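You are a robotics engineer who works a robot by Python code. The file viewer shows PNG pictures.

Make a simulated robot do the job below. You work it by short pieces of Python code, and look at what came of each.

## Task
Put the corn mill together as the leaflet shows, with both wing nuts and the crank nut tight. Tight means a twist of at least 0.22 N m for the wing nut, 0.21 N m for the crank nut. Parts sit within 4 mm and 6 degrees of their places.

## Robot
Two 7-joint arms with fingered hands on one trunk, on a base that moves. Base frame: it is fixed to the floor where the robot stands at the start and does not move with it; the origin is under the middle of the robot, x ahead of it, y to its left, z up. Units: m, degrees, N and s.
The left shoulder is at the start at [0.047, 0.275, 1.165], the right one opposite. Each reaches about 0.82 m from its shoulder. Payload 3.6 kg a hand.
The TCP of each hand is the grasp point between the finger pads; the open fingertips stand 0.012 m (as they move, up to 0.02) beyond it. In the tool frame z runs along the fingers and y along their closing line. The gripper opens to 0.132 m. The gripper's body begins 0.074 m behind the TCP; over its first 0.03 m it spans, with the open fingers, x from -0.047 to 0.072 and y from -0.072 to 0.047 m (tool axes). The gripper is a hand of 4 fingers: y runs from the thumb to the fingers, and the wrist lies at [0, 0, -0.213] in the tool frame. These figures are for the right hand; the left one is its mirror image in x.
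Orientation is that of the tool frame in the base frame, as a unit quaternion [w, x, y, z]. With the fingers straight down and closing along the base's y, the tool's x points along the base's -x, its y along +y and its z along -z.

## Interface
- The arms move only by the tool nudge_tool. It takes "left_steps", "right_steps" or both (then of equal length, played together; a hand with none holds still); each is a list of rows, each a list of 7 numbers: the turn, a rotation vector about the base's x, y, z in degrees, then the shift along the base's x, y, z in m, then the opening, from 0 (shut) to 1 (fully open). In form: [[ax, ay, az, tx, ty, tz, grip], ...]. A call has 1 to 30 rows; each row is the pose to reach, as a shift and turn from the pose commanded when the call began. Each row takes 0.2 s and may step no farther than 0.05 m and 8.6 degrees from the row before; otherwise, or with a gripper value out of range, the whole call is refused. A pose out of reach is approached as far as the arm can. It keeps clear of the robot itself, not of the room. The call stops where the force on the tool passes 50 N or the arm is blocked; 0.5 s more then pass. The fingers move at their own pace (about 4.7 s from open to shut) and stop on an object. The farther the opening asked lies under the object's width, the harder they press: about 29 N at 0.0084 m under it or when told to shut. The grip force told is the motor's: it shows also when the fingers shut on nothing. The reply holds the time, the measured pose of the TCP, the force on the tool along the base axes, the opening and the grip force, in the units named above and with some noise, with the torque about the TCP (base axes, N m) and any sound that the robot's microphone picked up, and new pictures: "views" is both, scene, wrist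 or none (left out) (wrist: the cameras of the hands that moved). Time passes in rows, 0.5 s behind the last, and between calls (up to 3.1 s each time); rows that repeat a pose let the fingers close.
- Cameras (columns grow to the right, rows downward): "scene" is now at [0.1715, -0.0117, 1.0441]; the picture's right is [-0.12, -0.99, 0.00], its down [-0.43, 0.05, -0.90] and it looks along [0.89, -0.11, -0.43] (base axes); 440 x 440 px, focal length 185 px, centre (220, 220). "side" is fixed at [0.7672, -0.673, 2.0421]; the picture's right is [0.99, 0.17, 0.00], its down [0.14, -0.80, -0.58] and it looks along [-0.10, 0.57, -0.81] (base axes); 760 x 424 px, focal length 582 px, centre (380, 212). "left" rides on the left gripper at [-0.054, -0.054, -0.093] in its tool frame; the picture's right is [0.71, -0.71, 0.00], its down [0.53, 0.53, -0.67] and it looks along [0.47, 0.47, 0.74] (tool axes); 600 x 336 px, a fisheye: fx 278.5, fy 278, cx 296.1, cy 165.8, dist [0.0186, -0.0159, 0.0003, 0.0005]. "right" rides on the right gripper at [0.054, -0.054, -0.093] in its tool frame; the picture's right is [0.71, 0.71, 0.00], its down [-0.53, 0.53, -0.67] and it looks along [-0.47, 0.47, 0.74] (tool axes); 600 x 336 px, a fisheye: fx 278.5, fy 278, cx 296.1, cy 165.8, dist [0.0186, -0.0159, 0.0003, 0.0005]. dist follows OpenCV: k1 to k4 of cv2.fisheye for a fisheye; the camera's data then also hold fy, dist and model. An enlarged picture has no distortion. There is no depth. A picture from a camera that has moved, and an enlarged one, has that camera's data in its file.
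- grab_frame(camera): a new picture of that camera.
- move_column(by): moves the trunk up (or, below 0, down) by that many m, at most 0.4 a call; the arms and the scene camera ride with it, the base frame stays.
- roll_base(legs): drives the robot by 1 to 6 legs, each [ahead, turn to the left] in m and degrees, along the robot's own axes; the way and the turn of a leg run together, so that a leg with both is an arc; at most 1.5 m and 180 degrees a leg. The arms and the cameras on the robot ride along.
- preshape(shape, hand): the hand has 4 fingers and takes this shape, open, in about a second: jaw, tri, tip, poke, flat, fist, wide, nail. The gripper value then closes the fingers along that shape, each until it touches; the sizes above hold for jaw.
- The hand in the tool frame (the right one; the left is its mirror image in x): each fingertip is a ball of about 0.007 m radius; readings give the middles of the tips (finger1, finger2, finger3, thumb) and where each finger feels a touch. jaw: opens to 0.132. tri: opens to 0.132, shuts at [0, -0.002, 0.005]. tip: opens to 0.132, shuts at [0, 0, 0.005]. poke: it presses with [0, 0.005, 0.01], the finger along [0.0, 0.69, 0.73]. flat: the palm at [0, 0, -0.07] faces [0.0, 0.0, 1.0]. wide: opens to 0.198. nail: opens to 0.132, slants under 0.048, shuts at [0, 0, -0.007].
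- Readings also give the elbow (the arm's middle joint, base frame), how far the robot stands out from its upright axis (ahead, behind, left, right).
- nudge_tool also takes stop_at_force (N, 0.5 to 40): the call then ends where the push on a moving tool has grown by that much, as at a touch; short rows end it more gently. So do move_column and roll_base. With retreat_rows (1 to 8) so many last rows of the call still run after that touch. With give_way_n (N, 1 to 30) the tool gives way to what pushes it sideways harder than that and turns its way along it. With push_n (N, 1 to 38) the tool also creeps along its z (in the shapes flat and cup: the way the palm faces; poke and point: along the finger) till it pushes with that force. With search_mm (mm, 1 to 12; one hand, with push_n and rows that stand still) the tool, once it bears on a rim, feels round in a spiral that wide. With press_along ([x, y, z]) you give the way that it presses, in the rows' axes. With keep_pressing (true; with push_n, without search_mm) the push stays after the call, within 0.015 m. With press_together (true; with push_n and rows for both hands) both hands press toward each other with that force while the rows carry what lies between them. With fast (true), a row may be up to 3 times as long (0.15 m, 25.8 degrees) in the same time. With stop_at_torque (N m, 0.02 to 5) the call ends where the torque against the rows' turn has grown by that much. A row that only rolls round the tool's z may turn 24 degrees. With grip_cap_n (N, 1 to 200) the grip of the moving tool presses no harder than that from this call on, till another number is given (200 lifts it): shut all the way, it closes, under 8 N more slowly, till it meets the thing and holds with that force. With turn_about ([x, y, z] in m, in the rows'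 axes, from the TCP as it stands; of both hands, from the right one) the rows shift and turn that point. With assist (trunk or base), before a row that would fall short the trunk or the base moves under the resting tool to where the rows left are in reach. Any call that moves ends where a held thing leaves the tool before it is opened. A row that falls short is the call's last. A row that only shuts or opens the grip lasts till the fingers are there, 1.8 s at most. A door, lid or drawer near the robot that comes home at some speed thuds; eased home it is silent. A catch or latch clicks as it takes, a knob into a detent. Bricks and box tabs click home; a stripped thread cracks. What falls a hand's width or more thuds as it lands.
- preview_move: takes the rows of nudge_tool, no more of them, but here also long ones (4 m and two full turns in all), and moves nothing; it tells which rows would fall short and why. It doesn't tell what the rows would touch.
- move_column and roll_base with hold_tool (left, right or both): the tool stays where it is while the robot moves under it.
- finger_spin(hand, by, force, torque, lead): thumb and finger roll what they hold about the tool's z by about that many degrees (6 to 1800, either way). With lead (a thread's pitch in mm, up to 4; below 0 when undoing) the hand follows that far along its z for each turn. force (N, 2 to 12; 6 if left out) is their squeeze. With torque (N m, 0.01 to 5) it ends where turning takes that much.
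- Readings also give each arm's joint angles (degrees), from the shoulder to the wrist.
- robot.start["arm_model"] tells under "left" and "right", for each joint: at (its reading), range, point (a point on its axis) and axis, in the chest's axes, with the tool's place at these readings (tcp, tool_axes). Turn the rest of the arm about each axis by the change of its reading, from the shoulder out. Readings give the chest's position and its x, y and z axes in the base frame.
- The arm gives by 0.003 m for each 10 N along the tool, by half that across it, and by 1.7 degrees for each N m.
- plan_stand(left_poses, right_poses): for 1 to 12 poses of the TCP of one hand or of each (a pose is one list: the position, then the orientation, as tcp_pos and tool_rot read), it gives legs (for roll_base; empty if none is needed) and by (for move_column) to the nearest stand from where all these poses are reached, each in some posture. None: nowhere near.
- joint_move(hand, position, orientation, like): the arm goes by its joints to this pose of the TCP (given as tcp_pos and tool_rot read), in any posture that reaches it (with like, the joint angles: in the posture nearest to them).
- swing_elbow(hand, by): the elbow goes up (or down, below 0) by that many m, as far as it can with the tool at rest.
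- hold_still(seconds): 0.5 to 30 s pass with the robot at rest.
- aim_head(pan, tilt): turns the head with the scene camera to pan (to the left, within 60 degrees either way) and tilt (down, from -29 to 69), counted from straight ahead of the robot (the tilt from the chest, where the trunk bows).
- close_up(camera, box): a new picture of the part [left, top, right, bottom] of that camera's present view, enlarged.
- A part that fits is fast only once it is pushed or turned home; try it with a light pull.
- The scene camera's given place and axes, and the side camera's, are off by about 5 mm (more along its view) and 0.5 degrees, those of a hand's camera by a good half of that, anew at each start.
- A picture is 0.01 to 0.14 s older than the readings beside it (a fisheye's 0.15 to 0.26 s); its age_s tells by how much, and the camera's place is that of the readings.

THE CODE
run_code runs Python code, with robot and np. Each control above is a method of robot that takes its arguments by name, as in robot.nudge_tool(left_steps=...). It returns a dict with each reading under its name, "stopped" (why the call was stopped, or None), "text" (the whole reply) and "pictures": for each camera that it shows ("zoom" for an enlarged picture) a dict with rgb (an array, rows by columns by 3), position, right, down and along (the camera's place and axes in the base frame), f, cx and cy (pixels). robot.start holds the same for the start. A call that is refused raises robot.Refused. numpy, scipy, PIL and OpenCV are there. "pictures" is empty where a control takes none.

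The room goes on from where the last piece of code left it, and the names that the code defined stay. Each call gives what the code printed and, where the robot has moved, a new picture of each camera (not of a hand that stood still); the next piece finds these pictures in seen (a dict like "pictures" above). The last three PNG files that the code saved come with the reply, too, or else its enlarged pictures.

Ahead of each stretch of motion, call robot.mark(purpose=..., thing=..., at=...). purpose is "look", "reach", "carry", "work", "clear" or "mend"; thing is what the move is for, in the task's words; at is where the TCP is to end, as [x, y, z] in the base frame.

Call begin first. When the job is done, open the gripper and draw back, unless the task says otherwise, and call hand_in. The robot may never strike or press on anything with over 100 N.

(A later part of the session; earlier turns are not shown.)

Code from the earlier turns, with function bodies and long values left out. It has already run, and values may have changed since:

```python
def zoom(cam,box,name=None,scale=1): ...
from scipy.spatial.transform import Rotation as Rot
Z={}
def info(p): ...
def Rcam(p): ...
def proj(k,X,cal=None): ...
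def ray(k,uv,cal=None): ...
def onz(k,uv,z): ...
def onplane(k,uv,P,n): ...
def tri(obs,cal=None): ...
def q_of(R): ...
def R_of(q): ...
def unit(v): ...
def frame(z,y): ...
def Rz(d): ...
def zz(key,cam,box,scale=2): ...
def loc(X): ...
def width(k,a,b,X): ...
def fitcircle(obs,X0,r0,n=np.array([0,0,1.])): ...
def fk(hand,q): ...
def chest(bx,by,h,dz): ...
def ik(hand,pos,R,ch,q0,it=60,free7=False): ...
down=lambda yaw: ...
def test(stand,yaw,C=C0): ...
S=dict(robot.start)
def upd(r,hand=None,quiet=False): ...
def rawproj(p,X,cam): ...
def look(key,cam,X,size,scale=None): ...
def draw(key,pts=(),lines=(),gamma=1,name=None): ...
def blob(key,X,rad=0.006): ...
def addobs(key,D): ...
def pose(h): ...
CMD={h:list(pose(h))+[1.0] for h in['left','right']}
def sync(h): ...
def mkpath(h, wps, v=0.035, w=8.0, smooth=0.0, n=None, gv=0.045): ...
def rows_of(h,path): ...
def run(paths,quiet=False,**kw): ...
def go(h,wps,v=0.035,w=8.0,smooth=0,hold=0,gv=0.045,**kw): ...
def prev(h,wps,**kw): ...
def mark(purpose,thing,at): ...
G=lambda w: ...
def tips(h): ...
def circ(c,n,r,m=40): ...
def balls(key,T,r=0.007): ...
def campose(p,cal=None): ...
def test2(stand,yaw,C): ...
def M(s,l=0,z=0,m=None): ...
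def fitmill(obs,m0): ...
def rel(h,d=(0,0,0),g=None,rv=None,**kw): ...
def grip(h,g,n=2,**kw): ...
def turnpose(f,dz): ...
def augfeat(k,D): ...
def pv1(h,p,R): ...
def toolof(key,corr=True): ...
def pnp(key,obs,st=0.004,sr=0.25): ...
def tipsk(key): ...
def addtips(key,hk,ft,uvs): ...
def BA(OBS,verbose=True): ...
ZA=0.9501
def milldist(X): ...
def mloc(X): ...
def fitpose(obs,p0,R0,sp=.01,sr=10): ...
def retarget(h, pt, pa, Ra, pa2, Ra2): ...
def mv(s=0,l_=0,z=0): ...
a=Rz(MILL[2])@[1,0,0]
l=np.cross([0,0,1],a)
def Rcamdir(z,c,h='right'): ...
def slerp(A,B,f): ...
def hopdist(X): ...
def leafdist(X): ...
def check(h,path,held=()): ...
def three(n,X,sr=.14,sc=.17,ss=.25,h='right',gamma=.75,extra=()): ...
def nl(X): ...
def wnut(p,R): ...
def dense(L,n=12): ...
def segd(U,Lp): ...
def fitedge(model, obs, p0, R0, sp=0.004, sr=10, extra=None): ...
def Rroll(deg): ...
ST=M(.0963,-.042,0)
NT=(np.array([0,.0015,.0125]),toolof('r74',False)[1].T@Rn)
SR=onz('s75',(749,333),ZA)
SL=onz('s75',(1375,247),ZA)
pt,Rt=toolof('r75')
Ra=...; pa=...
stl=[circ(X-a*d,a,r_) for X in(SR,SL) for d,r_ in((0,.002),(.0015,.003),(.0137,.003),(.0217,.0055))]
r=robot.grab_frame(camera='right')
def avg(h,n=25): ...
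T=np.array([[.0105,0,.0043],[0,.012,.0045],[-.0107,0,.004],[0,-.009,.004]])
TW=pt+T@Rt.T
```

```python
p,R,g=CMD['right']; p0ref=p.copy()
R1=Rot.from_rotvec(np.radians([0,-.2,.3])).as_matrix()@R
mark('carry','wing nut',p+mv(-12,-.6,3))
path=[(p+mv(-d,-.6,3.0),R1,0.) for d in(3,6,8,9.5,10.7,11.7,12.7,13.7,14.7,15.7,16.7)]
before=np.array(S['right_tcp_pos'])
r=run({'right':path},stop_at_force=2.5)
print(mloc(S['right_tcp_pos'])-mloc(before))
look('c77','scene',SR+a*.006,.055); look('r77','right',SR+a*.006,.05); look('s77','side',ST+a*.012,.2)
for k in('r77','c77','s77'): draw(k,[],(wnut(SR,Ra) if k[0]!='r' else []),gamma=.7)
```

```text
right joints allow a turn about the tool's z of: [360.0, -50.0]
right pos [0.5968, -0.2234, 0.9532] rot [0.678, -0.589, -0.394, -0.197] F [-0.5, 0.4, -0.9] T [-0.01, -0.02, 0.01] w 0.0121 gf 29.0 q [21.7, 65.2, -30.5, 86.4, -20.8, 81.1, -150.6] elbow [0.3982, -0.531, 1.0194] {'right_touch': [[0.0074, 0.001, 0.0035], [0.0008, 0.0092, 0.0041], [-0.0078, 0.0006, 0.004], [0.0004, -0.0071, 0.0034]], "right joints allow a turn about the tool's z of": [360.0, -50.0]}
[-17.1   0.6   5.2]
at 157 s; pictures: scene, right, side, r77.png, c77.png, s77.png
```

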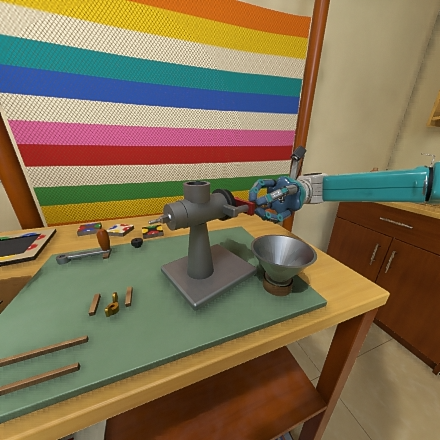

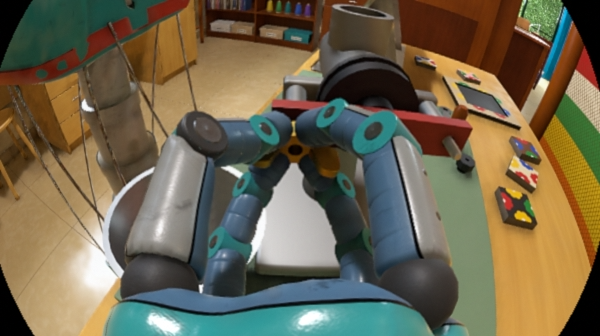

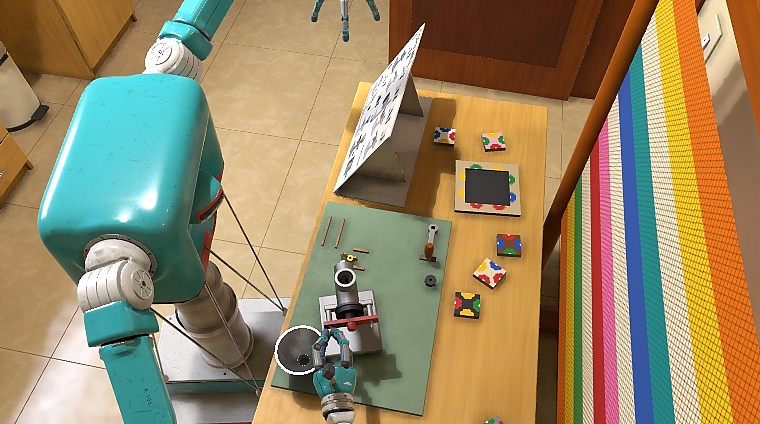

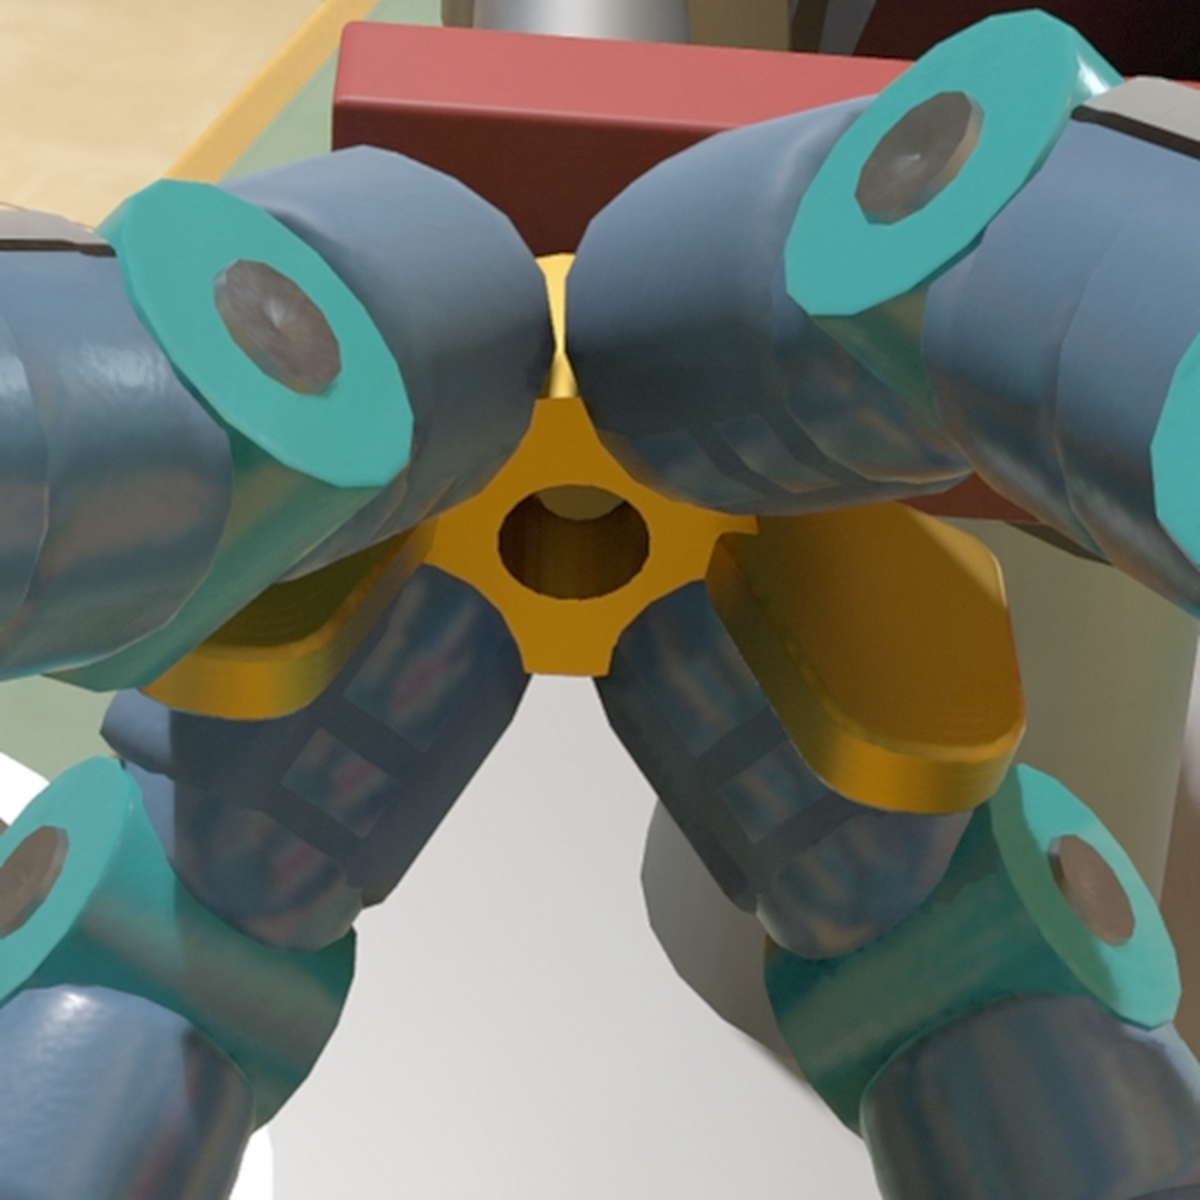

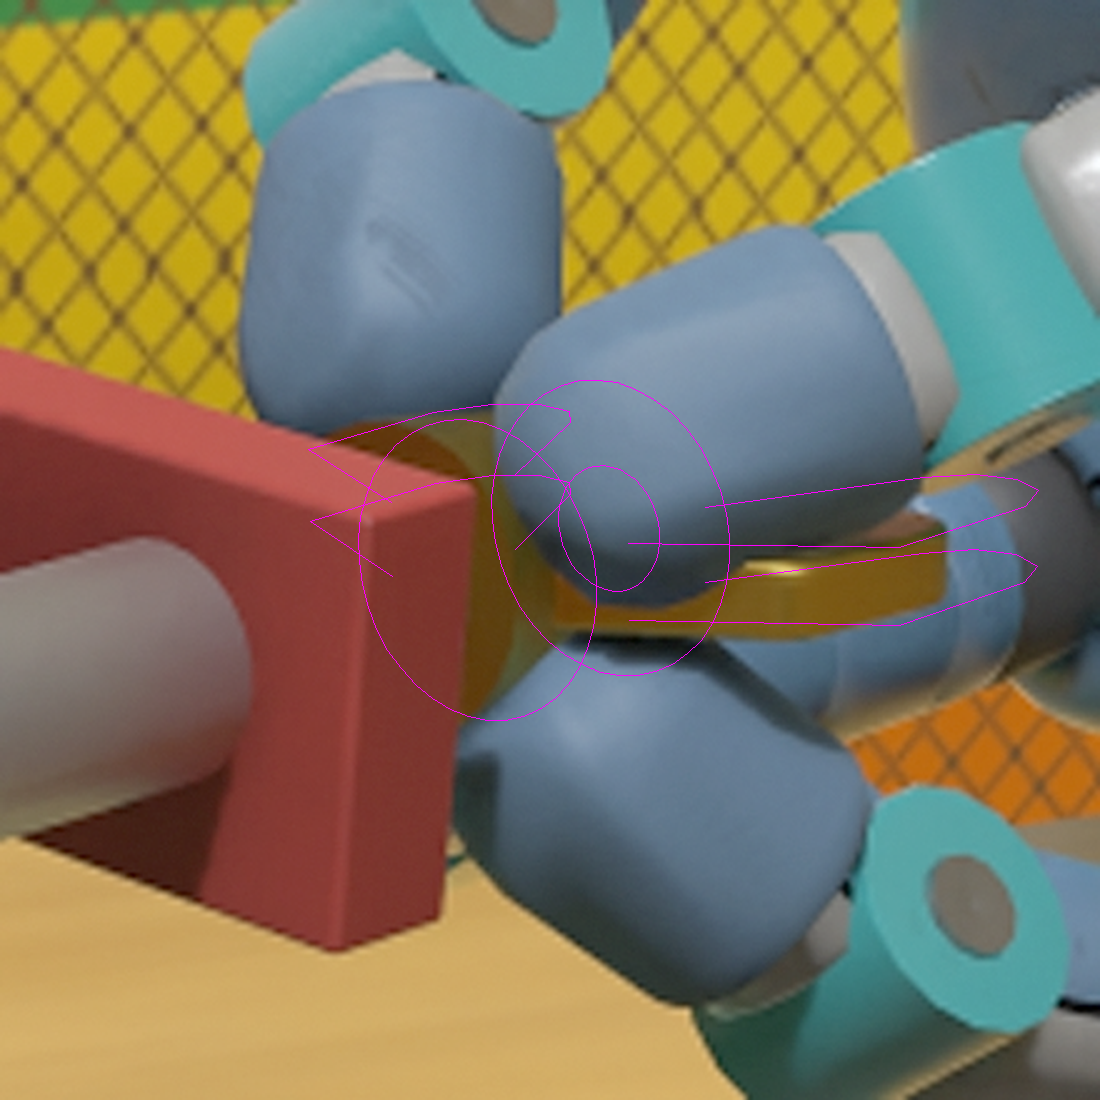

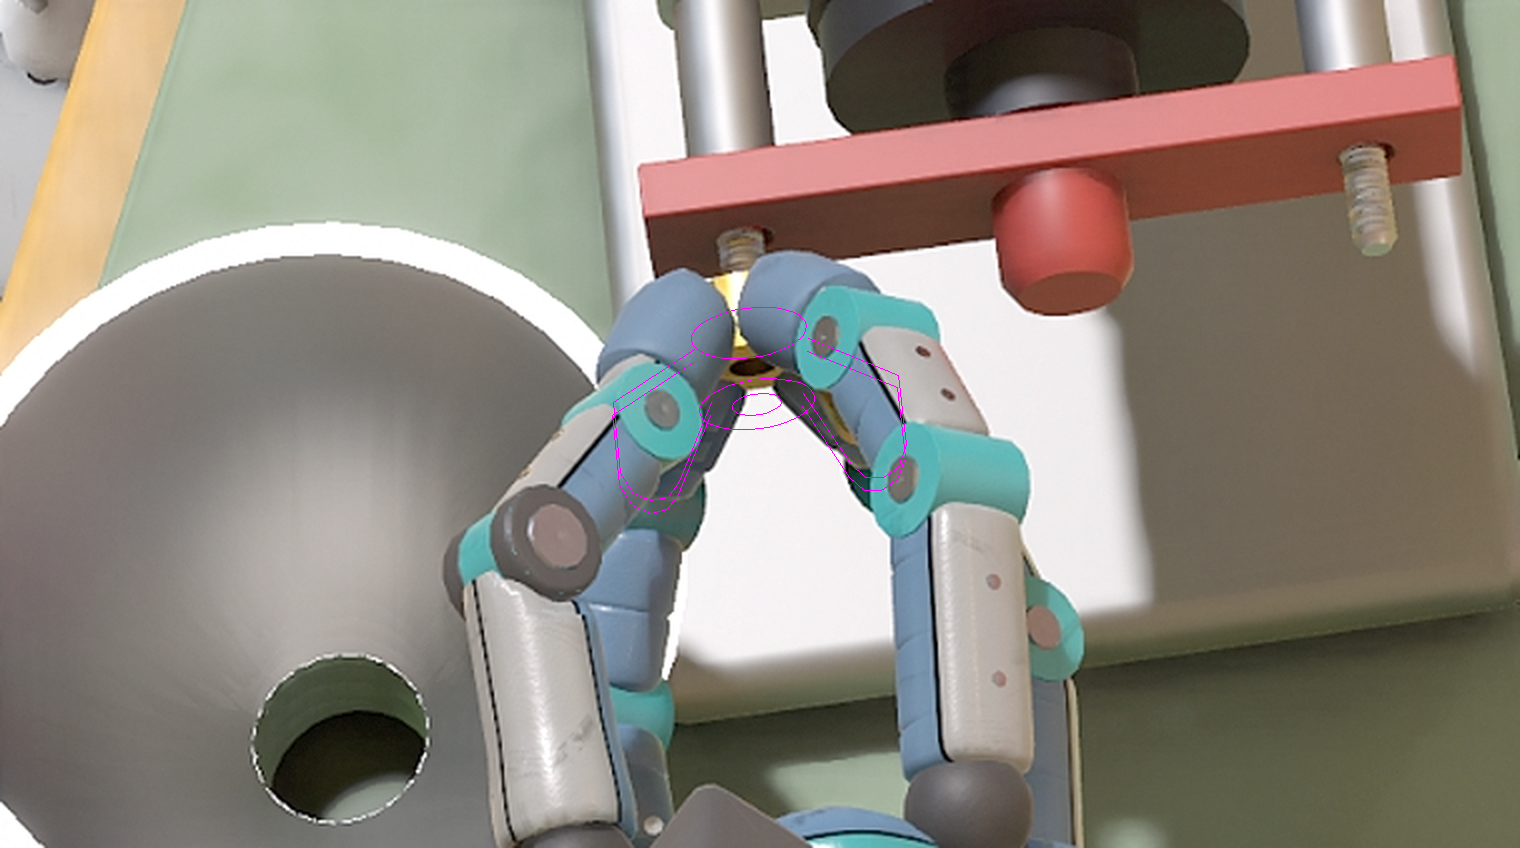

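```python
p,R,g=CMD['right']; pin=p.copy(); Rin=R.copy()
mark('work','wing nut',p+mv(-5,0,0))
path=[(p+mv(-d,0,-.1),R,0.) for d in np.arange(1,9.6,.85)]
before=np.array(S['right_tcp_pos'])
r=run({'right':path},stop_at_force=3)
print(mloc(S['right_tcp_pos'])-mloc(before))
look('c78','scene',SR+a*.006,.055); look('r78','right',SR+a*.006,.05); look('s78','side',ST+a*.012,.2)
for k in('r78','c78','s78'): draw(k,[],(wnut(SR-a*.0133,Ra) if k[0]!='r' else []),gamma=.7)
```

```text
right joints allow a turn about the tool's z of: [360.0, -50.0] | stopped in row 6 (right hand): the force on the tool changed by as much as was asked; the commanded pose now lies on the row's line, as far along as the tool got
right pos [0.595, -0.2197, 0.952] rot [0.678, -0.589, -0.394, -0.197] F [2.1, 0.6, -1.3] T [0.0, -0.04, 0.02] w 0.0121 gf 29.1 q [21.6, 64.9, -30.6, 87.2, -21.1, 80.3, -150.5] elbow [0.4009, -0.5281, 1.0157] {'right_touch': [[0.0077, 0.0008, 0.004], [0.0002, 0.0088, 0.0038], [-0.0089, -0.0009, 0.0043], [-0.0004, -0.007, 0.004]], "right joints allow a turn about the tool's z of": [360.0, -50.0]}
STOPPED: stopped in row 6 (right hand): the force on the tool changed by as much as was asked; the commanded pose now lies on the row's line, as far along as the tool got
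[-4.1 -0.6 -1.2]
at 158 s; pictures: scene, right, side, r78.png, c78.png, s78.png
```

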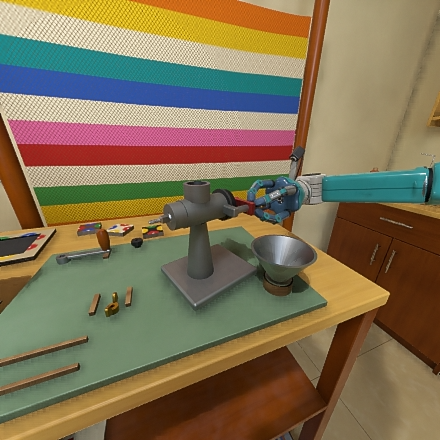

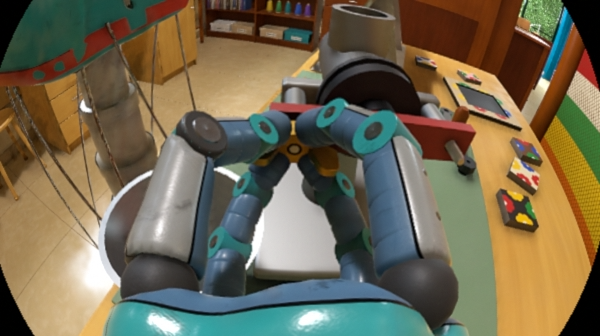

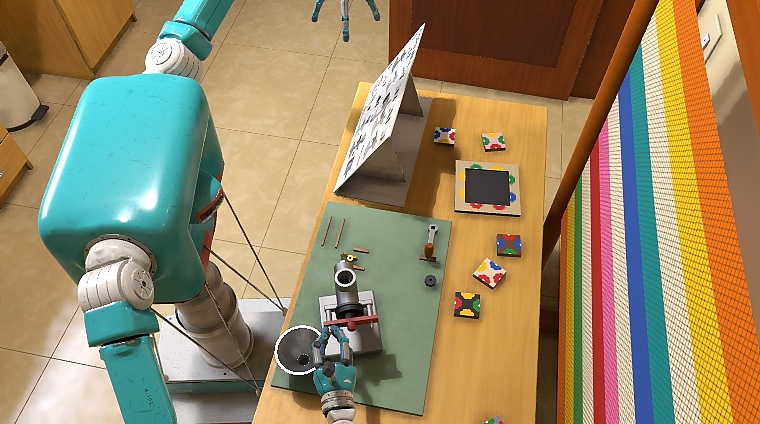

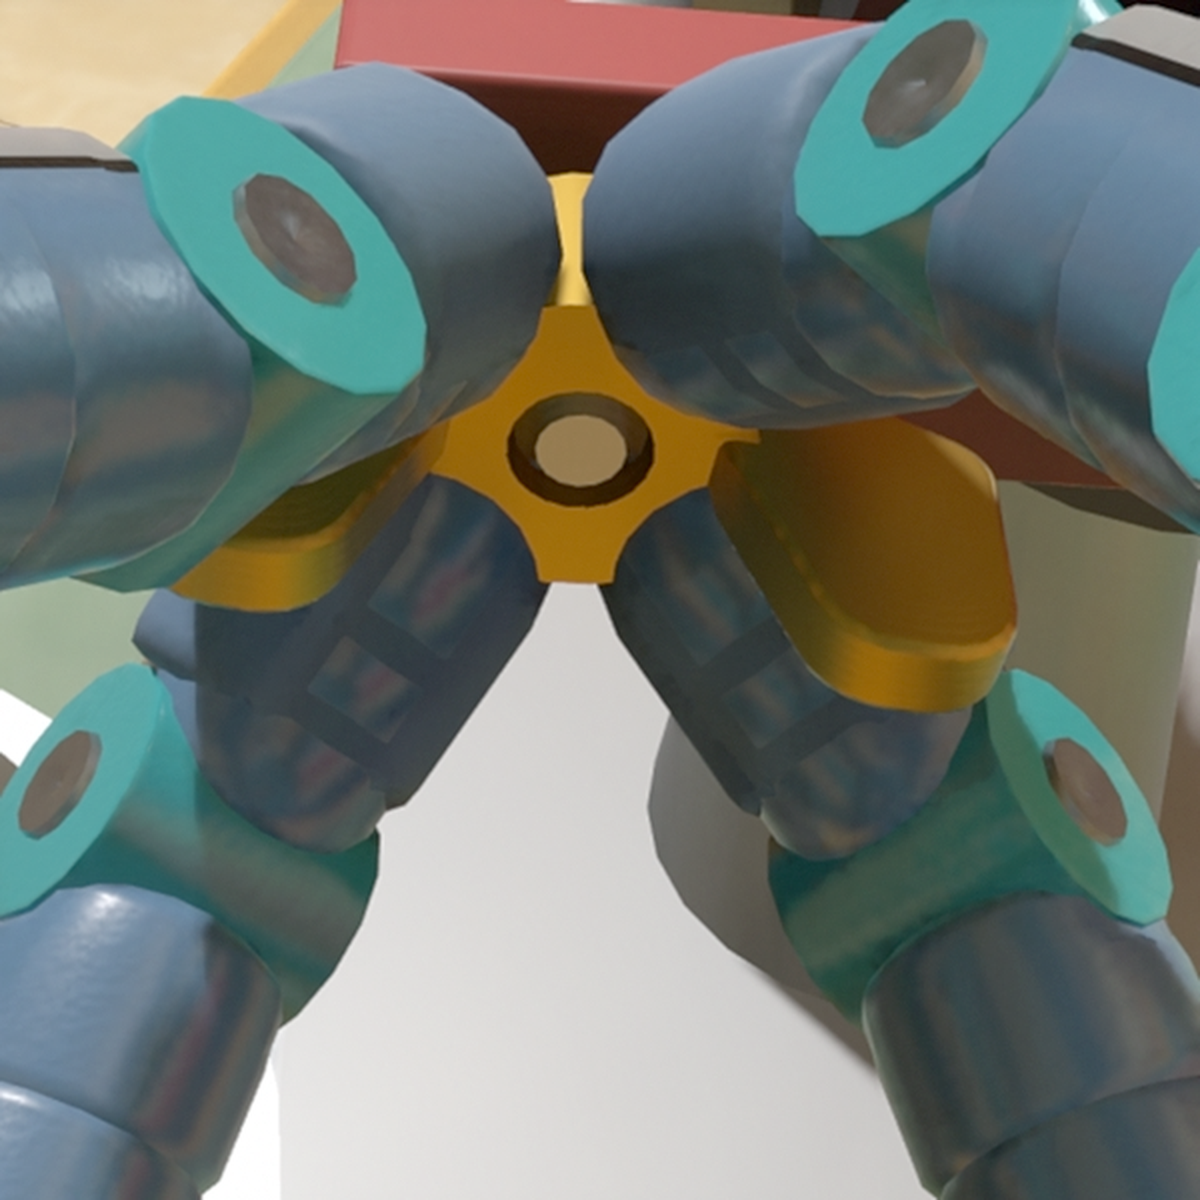

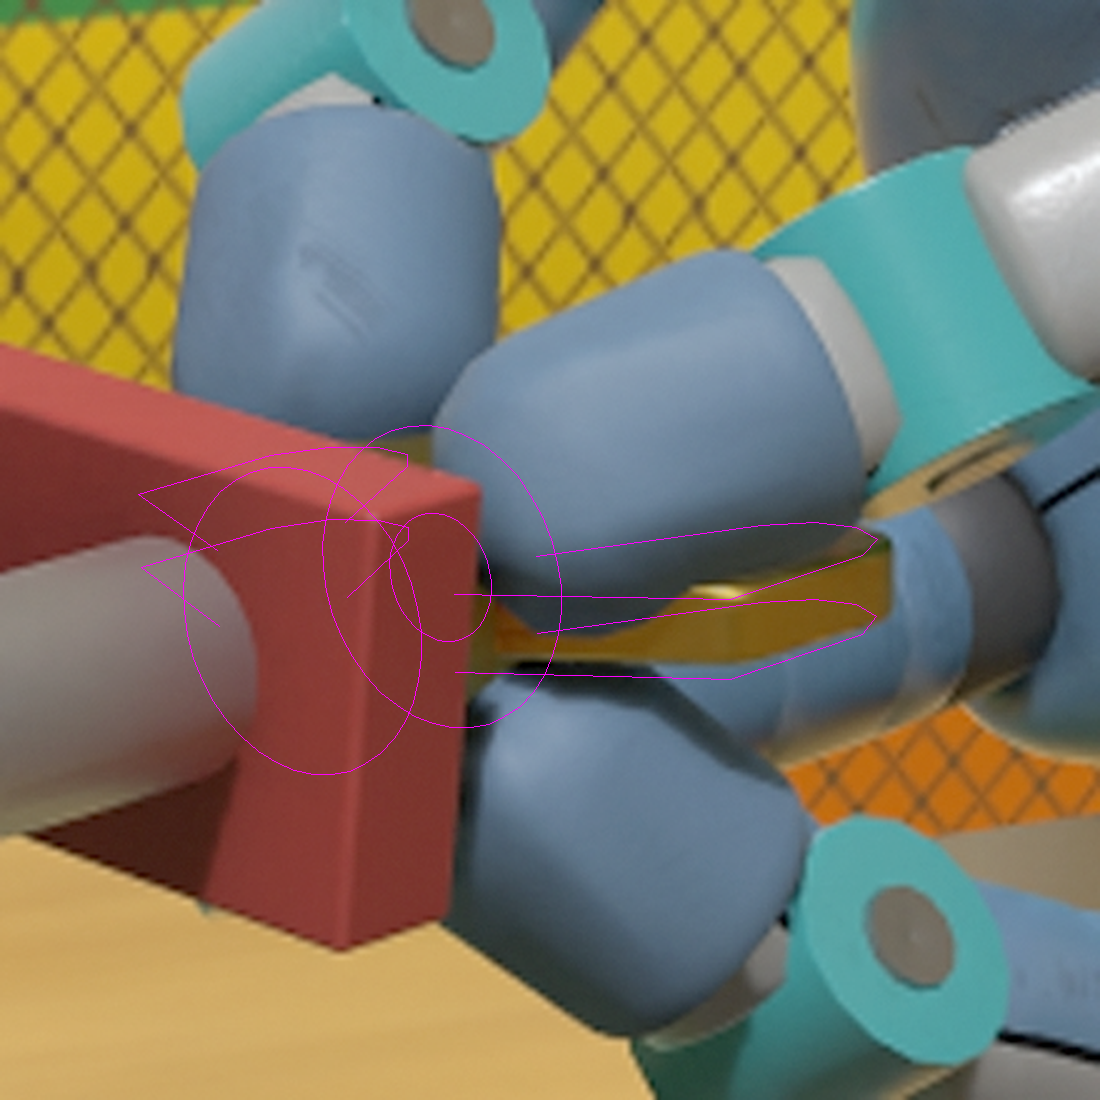

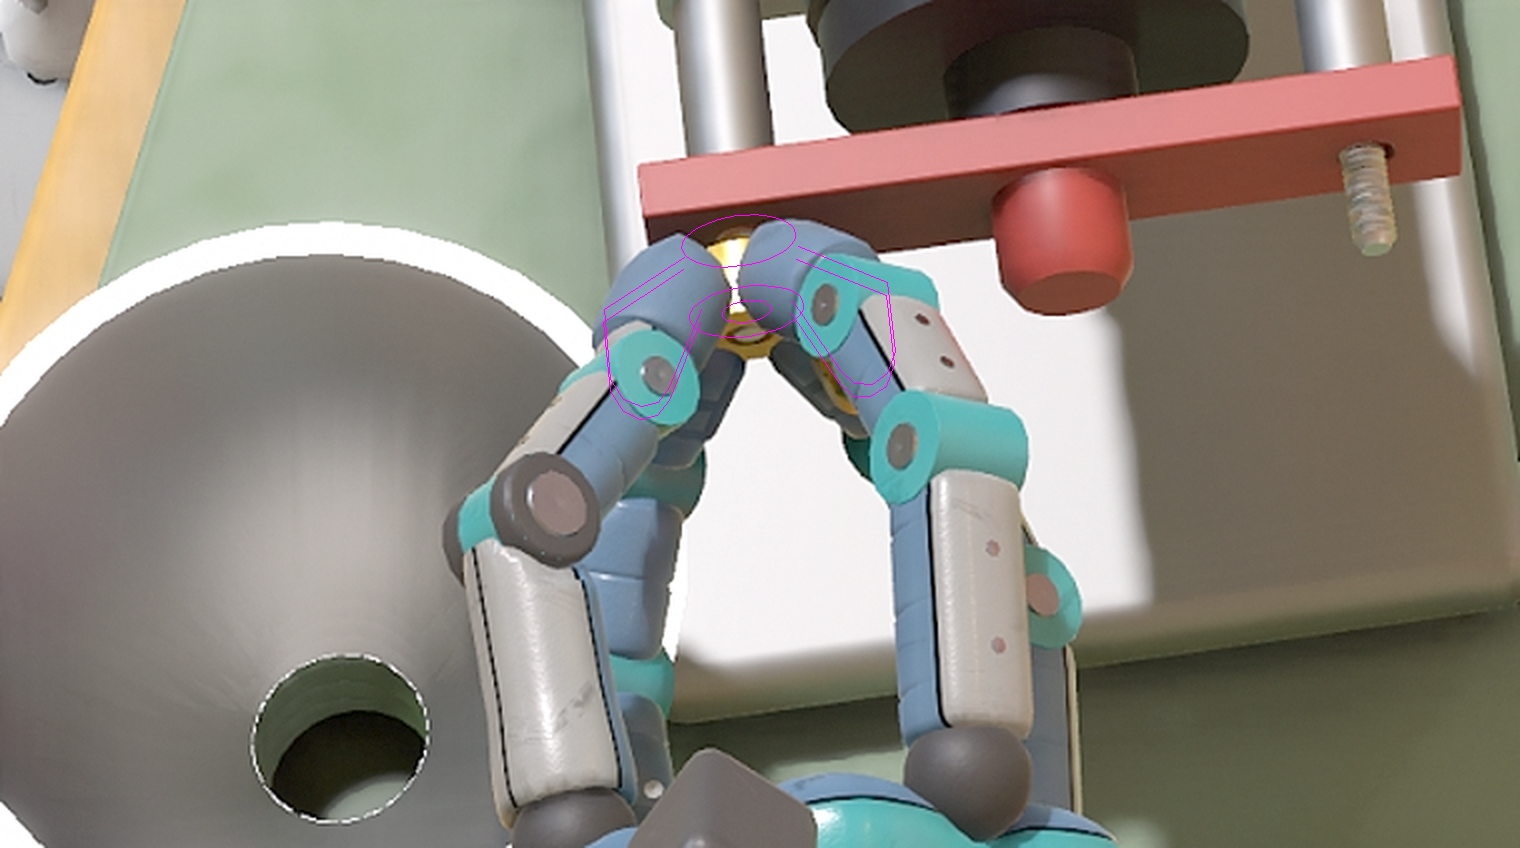

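```python
def rollpath(h,deg,off=(0,0),lead=0.,d0=(0,0,0),step=22.5,g=None):
    p,R,g0=CMD[h]; z=R[:,2]; o=np.array([off[0],off[1],0])/1000; c=p+R@o+np.array(d0); n=int(np.ceil(abs(deg)/step-1e-9)); out=[]
    for t in np.linspace(0,deg,n+1)[1:]:
        Rt_=Rot.from_rotvec(z*np.radians(t)).as_matrix()@R
        out.append((c-Rt_@o+z*lead*t/360/1000,Rt_,g0 if g is None else g))
    return out
def fl(h='right'): 
    B=np.array([a,l,[0,0,1]]); print('F(s,l,z)',np.round(B@S[h+'_ft_force'],1),'T',np.round(B@S[h+'_ft_torque'],2),'tips',S[h+'_fingertips'])
CMD['right'][1]=Rin
print(np.degrees(np.cross(Rin[:,2],-a)),np.degrees(np.cross(pose('right')[1][:,2],-a)))
mark('work','wing nut',CMD['right'][0]-a*.003)
path=rollpath('right',157.5,off=(-.3,.9),lead=1.2,d0=mv(-.5,.35,-.2))
r=run({'right':path},stop_at_torque=.3); fl()
look('r79','right',SR+a*.003,.05); look('s79','side',ST+a*.012,.2)
for k in('r79','s79'): draw(k,[],[],gamma=.7)
```

```text
[ 0.0593  0.0193 -0.2999] [0.1995 0.0648 0.422 ]
right joints allow a turn about the tool's z of: [210.0, -210.0]
right pos [0.5978, -0.2189, 0.9522] rot [0.321, -0.504, 0.497, 0.629] F [0.7, 0.7, 0.7] T [0.01, -0.05, -0.09] w 0.012 gf 29.4 q [43.4, 76.2, -68.6, 87.0, 0.8, 78.0, -12.2] elbow [0.4375, -0.529, 1.0976] {'right_touch': [[0.0078, 0.0007, 0.0047], [0.0007, 0.009, 0.0039], [-0.0086, -0.0017, 0.0036], [0.0002, -0.0071, 0.0039]], "right joints allow a turn about the tool's z of": [210.0, -210.0]}
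F(s,l,z) [-0.4  0.9  0.7] T [ 0.05 -0.01 -0.09] tips [[0.0108, 0.0, 0.0046], [0.0001, 0.012, 0.0037], [-0.0102, 0.0001, 0.0036], [-0.0004, -0.0101, 0.0037]]
at 160 s; pictures: scene, right, side, r79.png, s79.png
```

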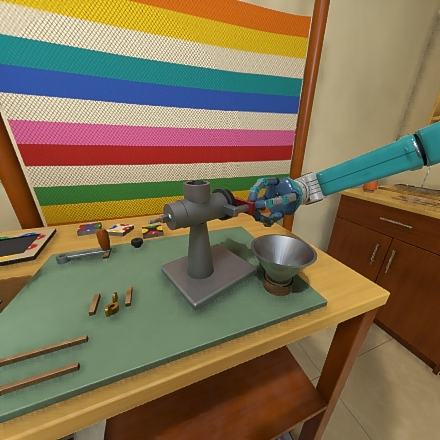

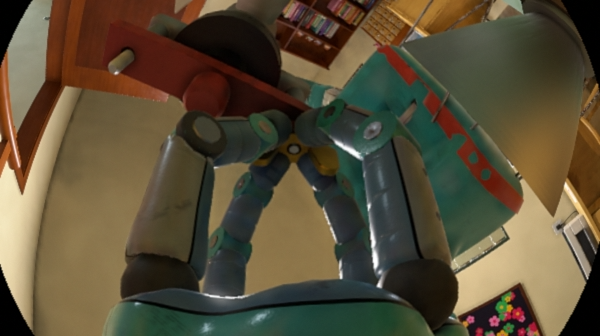

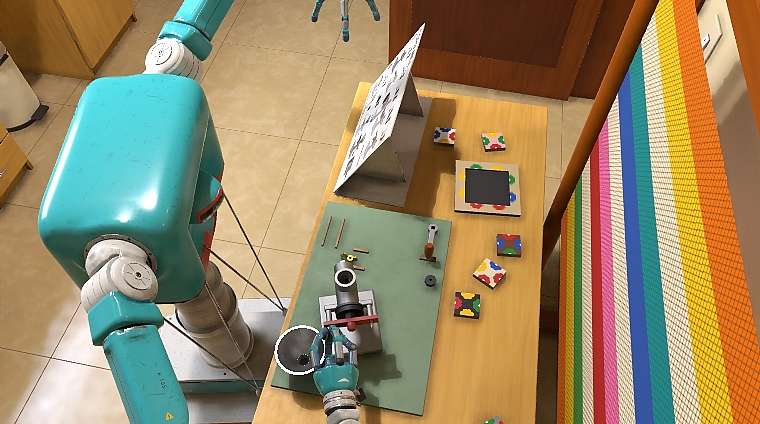

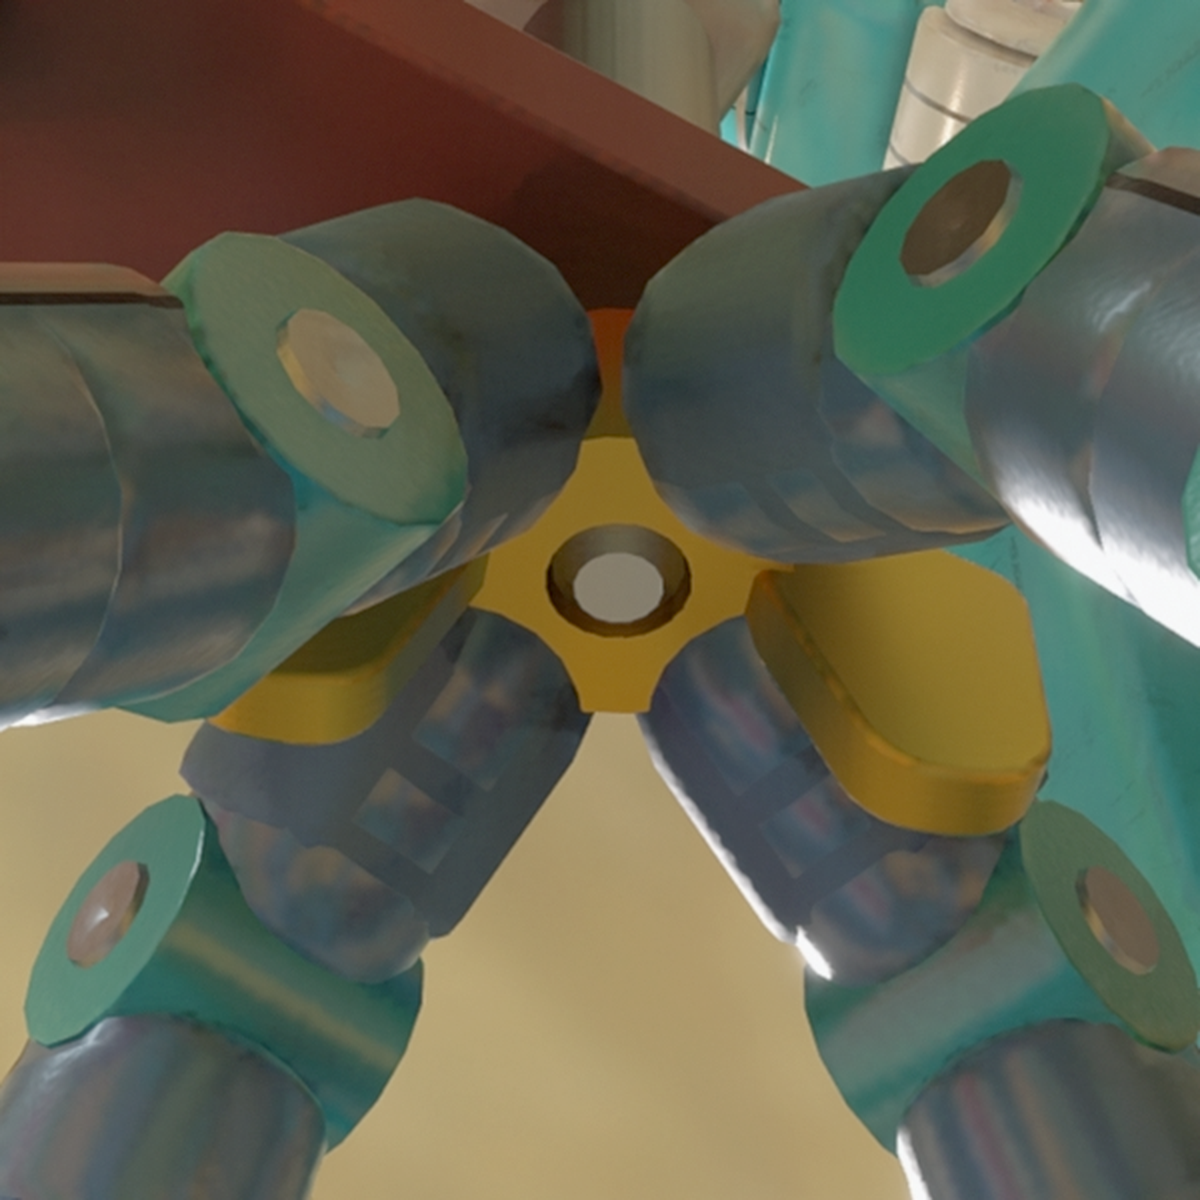

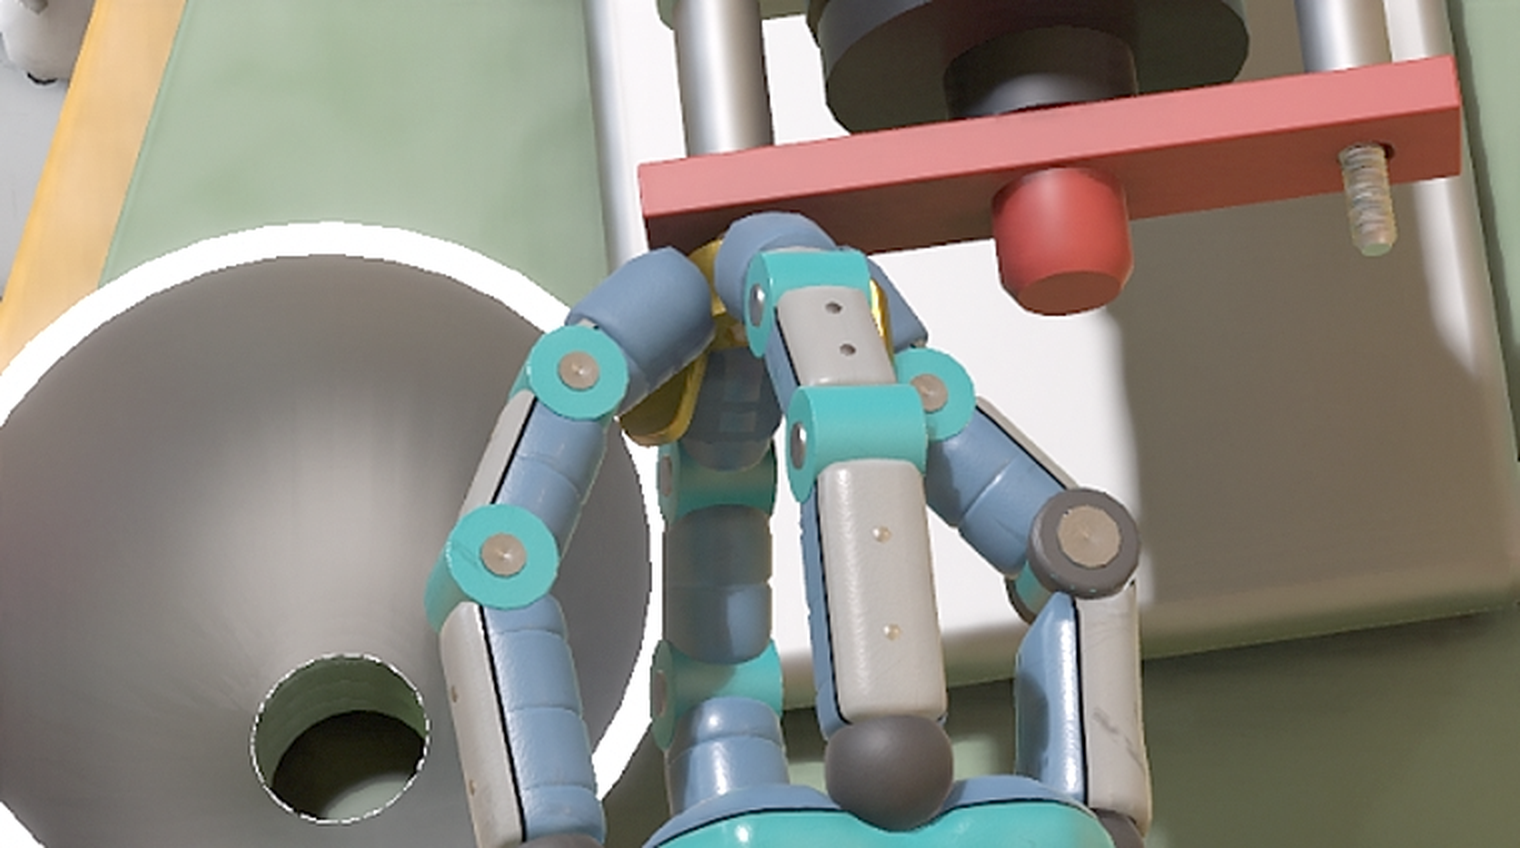

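```python
path=rollpath('right',202.5,off=(-.3,.9),lead=1.0,d0=mv(-.2,.1,.1))
r=run({'right':path},stop_at_torque=.3); fl()
look('r80','right',SR+a*.003,.05); look('s80','side',ST+a*.012,.2)
for k in('r80','s80'): draw(k,[],[],gamma=.7)
```

```text
right joints allow a turn about the tool's z of: [10.0, -360.0]
right pos [0.5958, -0.2178, 0.9526] rot [0.678, -0.59, -0.394, -0.193] F [2.9, 1.4, -1.3] T [-0.03, -0.03, -0.02] w 0.0117 gf 29.1 q [74.2, 76.2, -115.3, 88.0, 21.5, 80.7, 171.2] elbow [0.4795, -0.5017, 1.1665] {'right_touch': [[0.0077, 0.001, 0.0031], [0.0002, 0.0089, 0.0041], [-0.0082, -0.001, 0.0034], [-0.0003, -0.0072, 0.0034]], "right joints allow a turn about the tool's z of": [10.0, -360.0]}
F(s,l,z) [-0.4  3.2 -1.3] T [ 0.02 -0.04 -0.02] tips [[0.0108, 0.0, 0.0046], [0.0001, 0.012, 0.0037], [-0.0102, 0.0001, 0.0036], [-0.0004, -0.0101, 0.0037]]
at 163 s; pictures: scene, right, side, r80.png, s80.png
```

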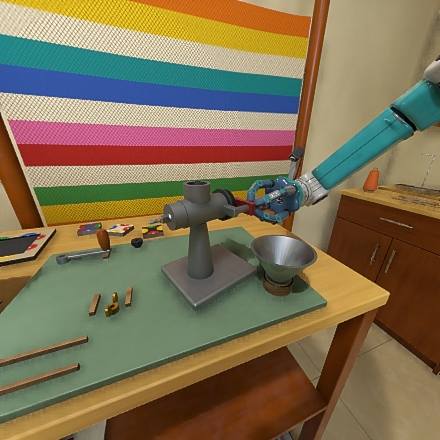

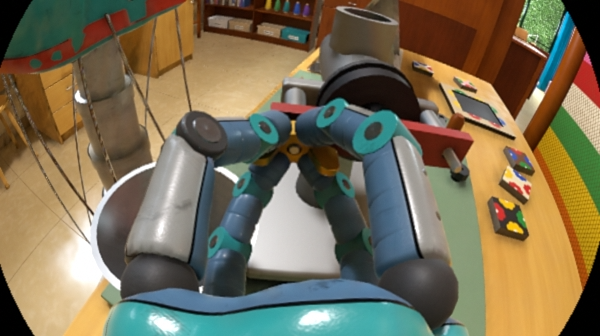

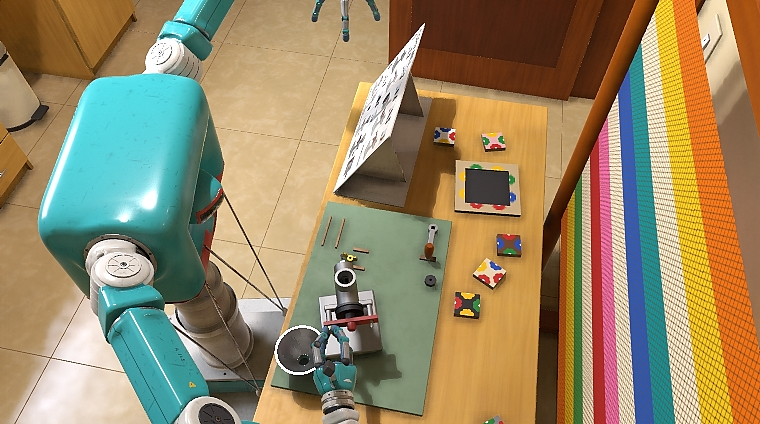

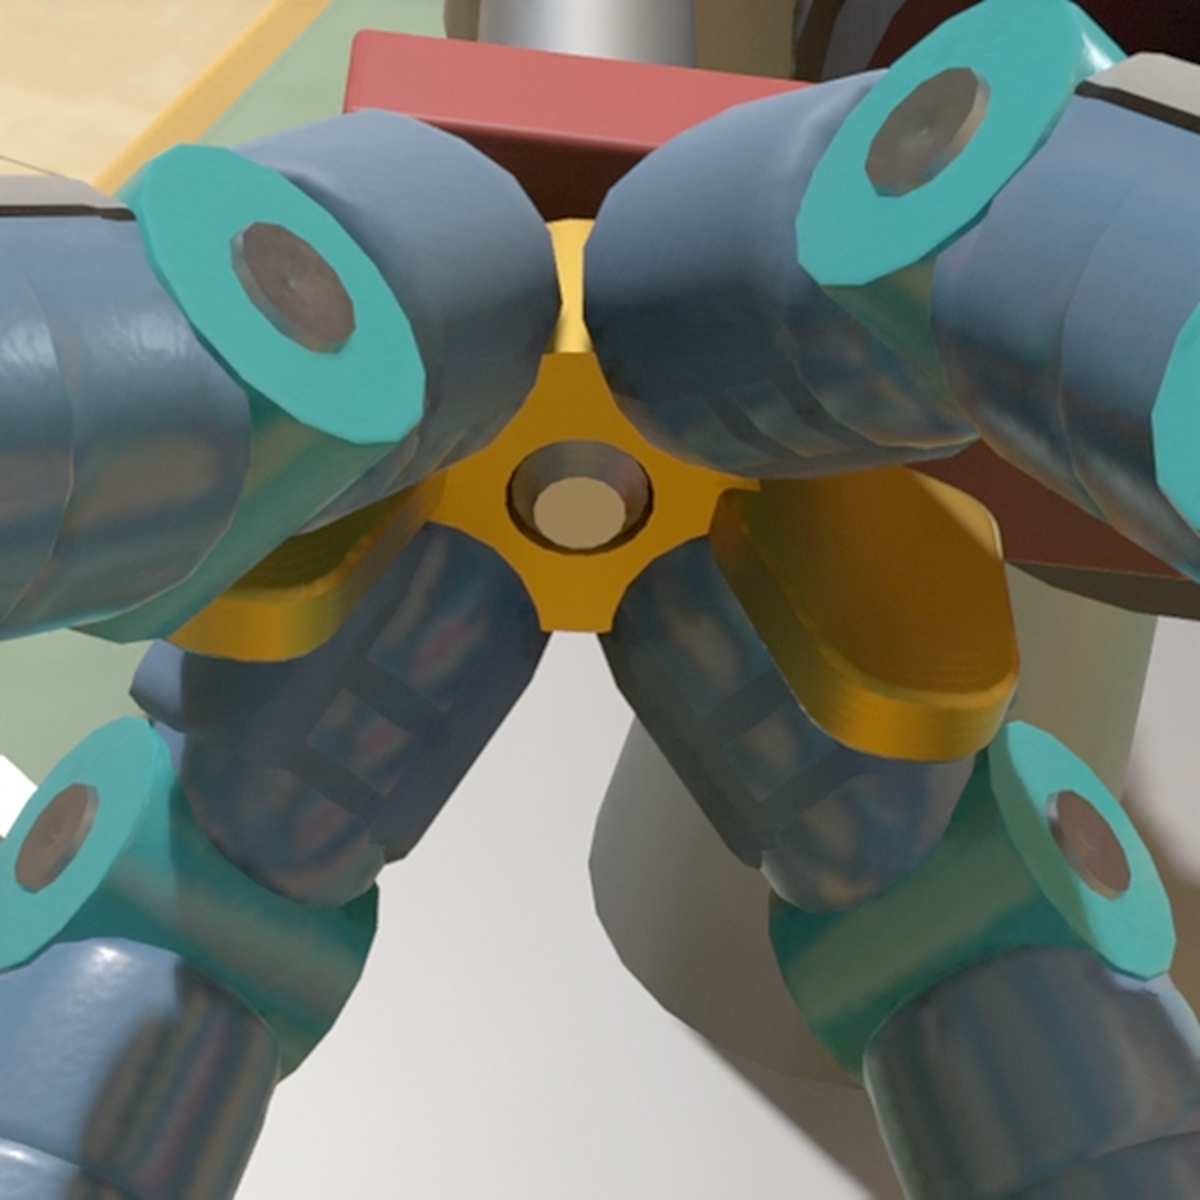

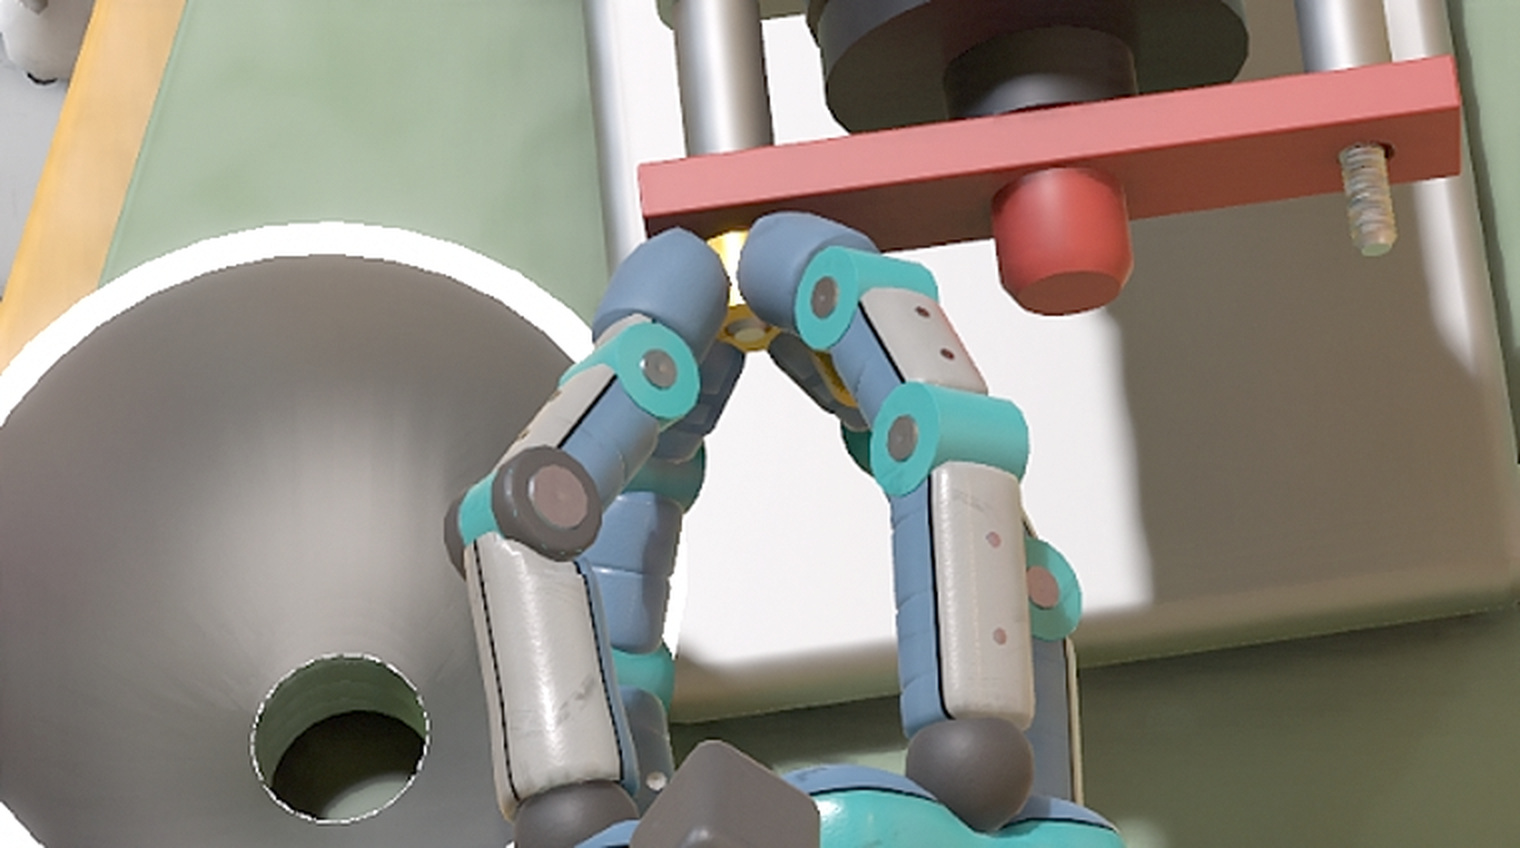

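```python
def center(h):
    T=np.array(S[h+'_fingertips']); return np.array([T[0,0]+T[2,0],T[1,1]+T[3,1]])*500
def regrip(h,back,d0=(0,0,0),off=(0,0),w=.026,out=.026):
    p,R,_=CMD[h]; z=R[:,2]; c=p+R@np.array([off[0],off[1],0])/1000+np.array(d0)
    n=int(np.ceil(abs(back)/23.8)); path=[(p,R,G(w)),(c-z*out*.5,R,G(w)),(c-z*out,R,G(w))]
    for t in np.linspace(0,-back,n+1)[1:]: path.append((c-z*out,Rot.from_rotvec(z*np.radians(t)).as_matrix()@R,G(w)))
    r=run({h:path},quiet=True)
    if r['stopped']: print(r['stopped']); return False
    R2=path[-1][1]
    r=run({h:[(c-z*out*.5,R2,G(w)),(c,R2,G(w-.003))]},stop_at_force=4,quiet=True)
    if r['stopped']: print(r['stopped']); return False
    grip(h,0,1); return True
ok=regrip('right',355,d0=mv(.8,.4,-.2),off=(-.3,.9)); fl()
look('r81','right',SR+a*.003,.05); draw('r81',gamma=.7); print(center('right'))
```

```text
right joints allow a turn about the tool's z of: [360.0, -60.0]
right pos [0.5952, -0.2169, 0.9523] rot [0.687, -0.604, -0.369, -0.166] F [-2.5, 2.0, 0.7] T [0.05, -0.04, -0.02] w 0.0106 gf 28.8 q [22.7, 65.5, -32.8, 87.0, -19.8, 80.0, -146.7] elbow [0.3978, -0.5271, 1.0221] {'right_mean force': [-0.4, 0.43, 0.54], 'right_touch': [[0.0084, 0.0003, 0.0053], [-0.0001, 0.0083, 0.0049], [-0.0085, -0.0009, 0.0038], [0.0004, -0.0064, 0.0057]], "right joints allow a turn about the tool's z of": [360.0, -60.0]}
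tips [[0.0109, 0.0003, 0.0044], [-0.0006, 0.0124, 0.0049], [-0.0106, 0.0003, 0.0043], [0.0001, -0.0094, 0.0055]]
F(s,l,z) [-2.7 -1.8  0.7] T [ 0.05  0.04 -0.02] tips [[0.0109, 0.0003, 0.0044], [-0.0006, 0.0124, 0.0049], [-0.0106, 0.0003, 0.0043], [0.0001, -0.0094, 0.0055]]
[0.15 1.5 ]
at 170 s; pictures: scene, right, side, r81.png
```

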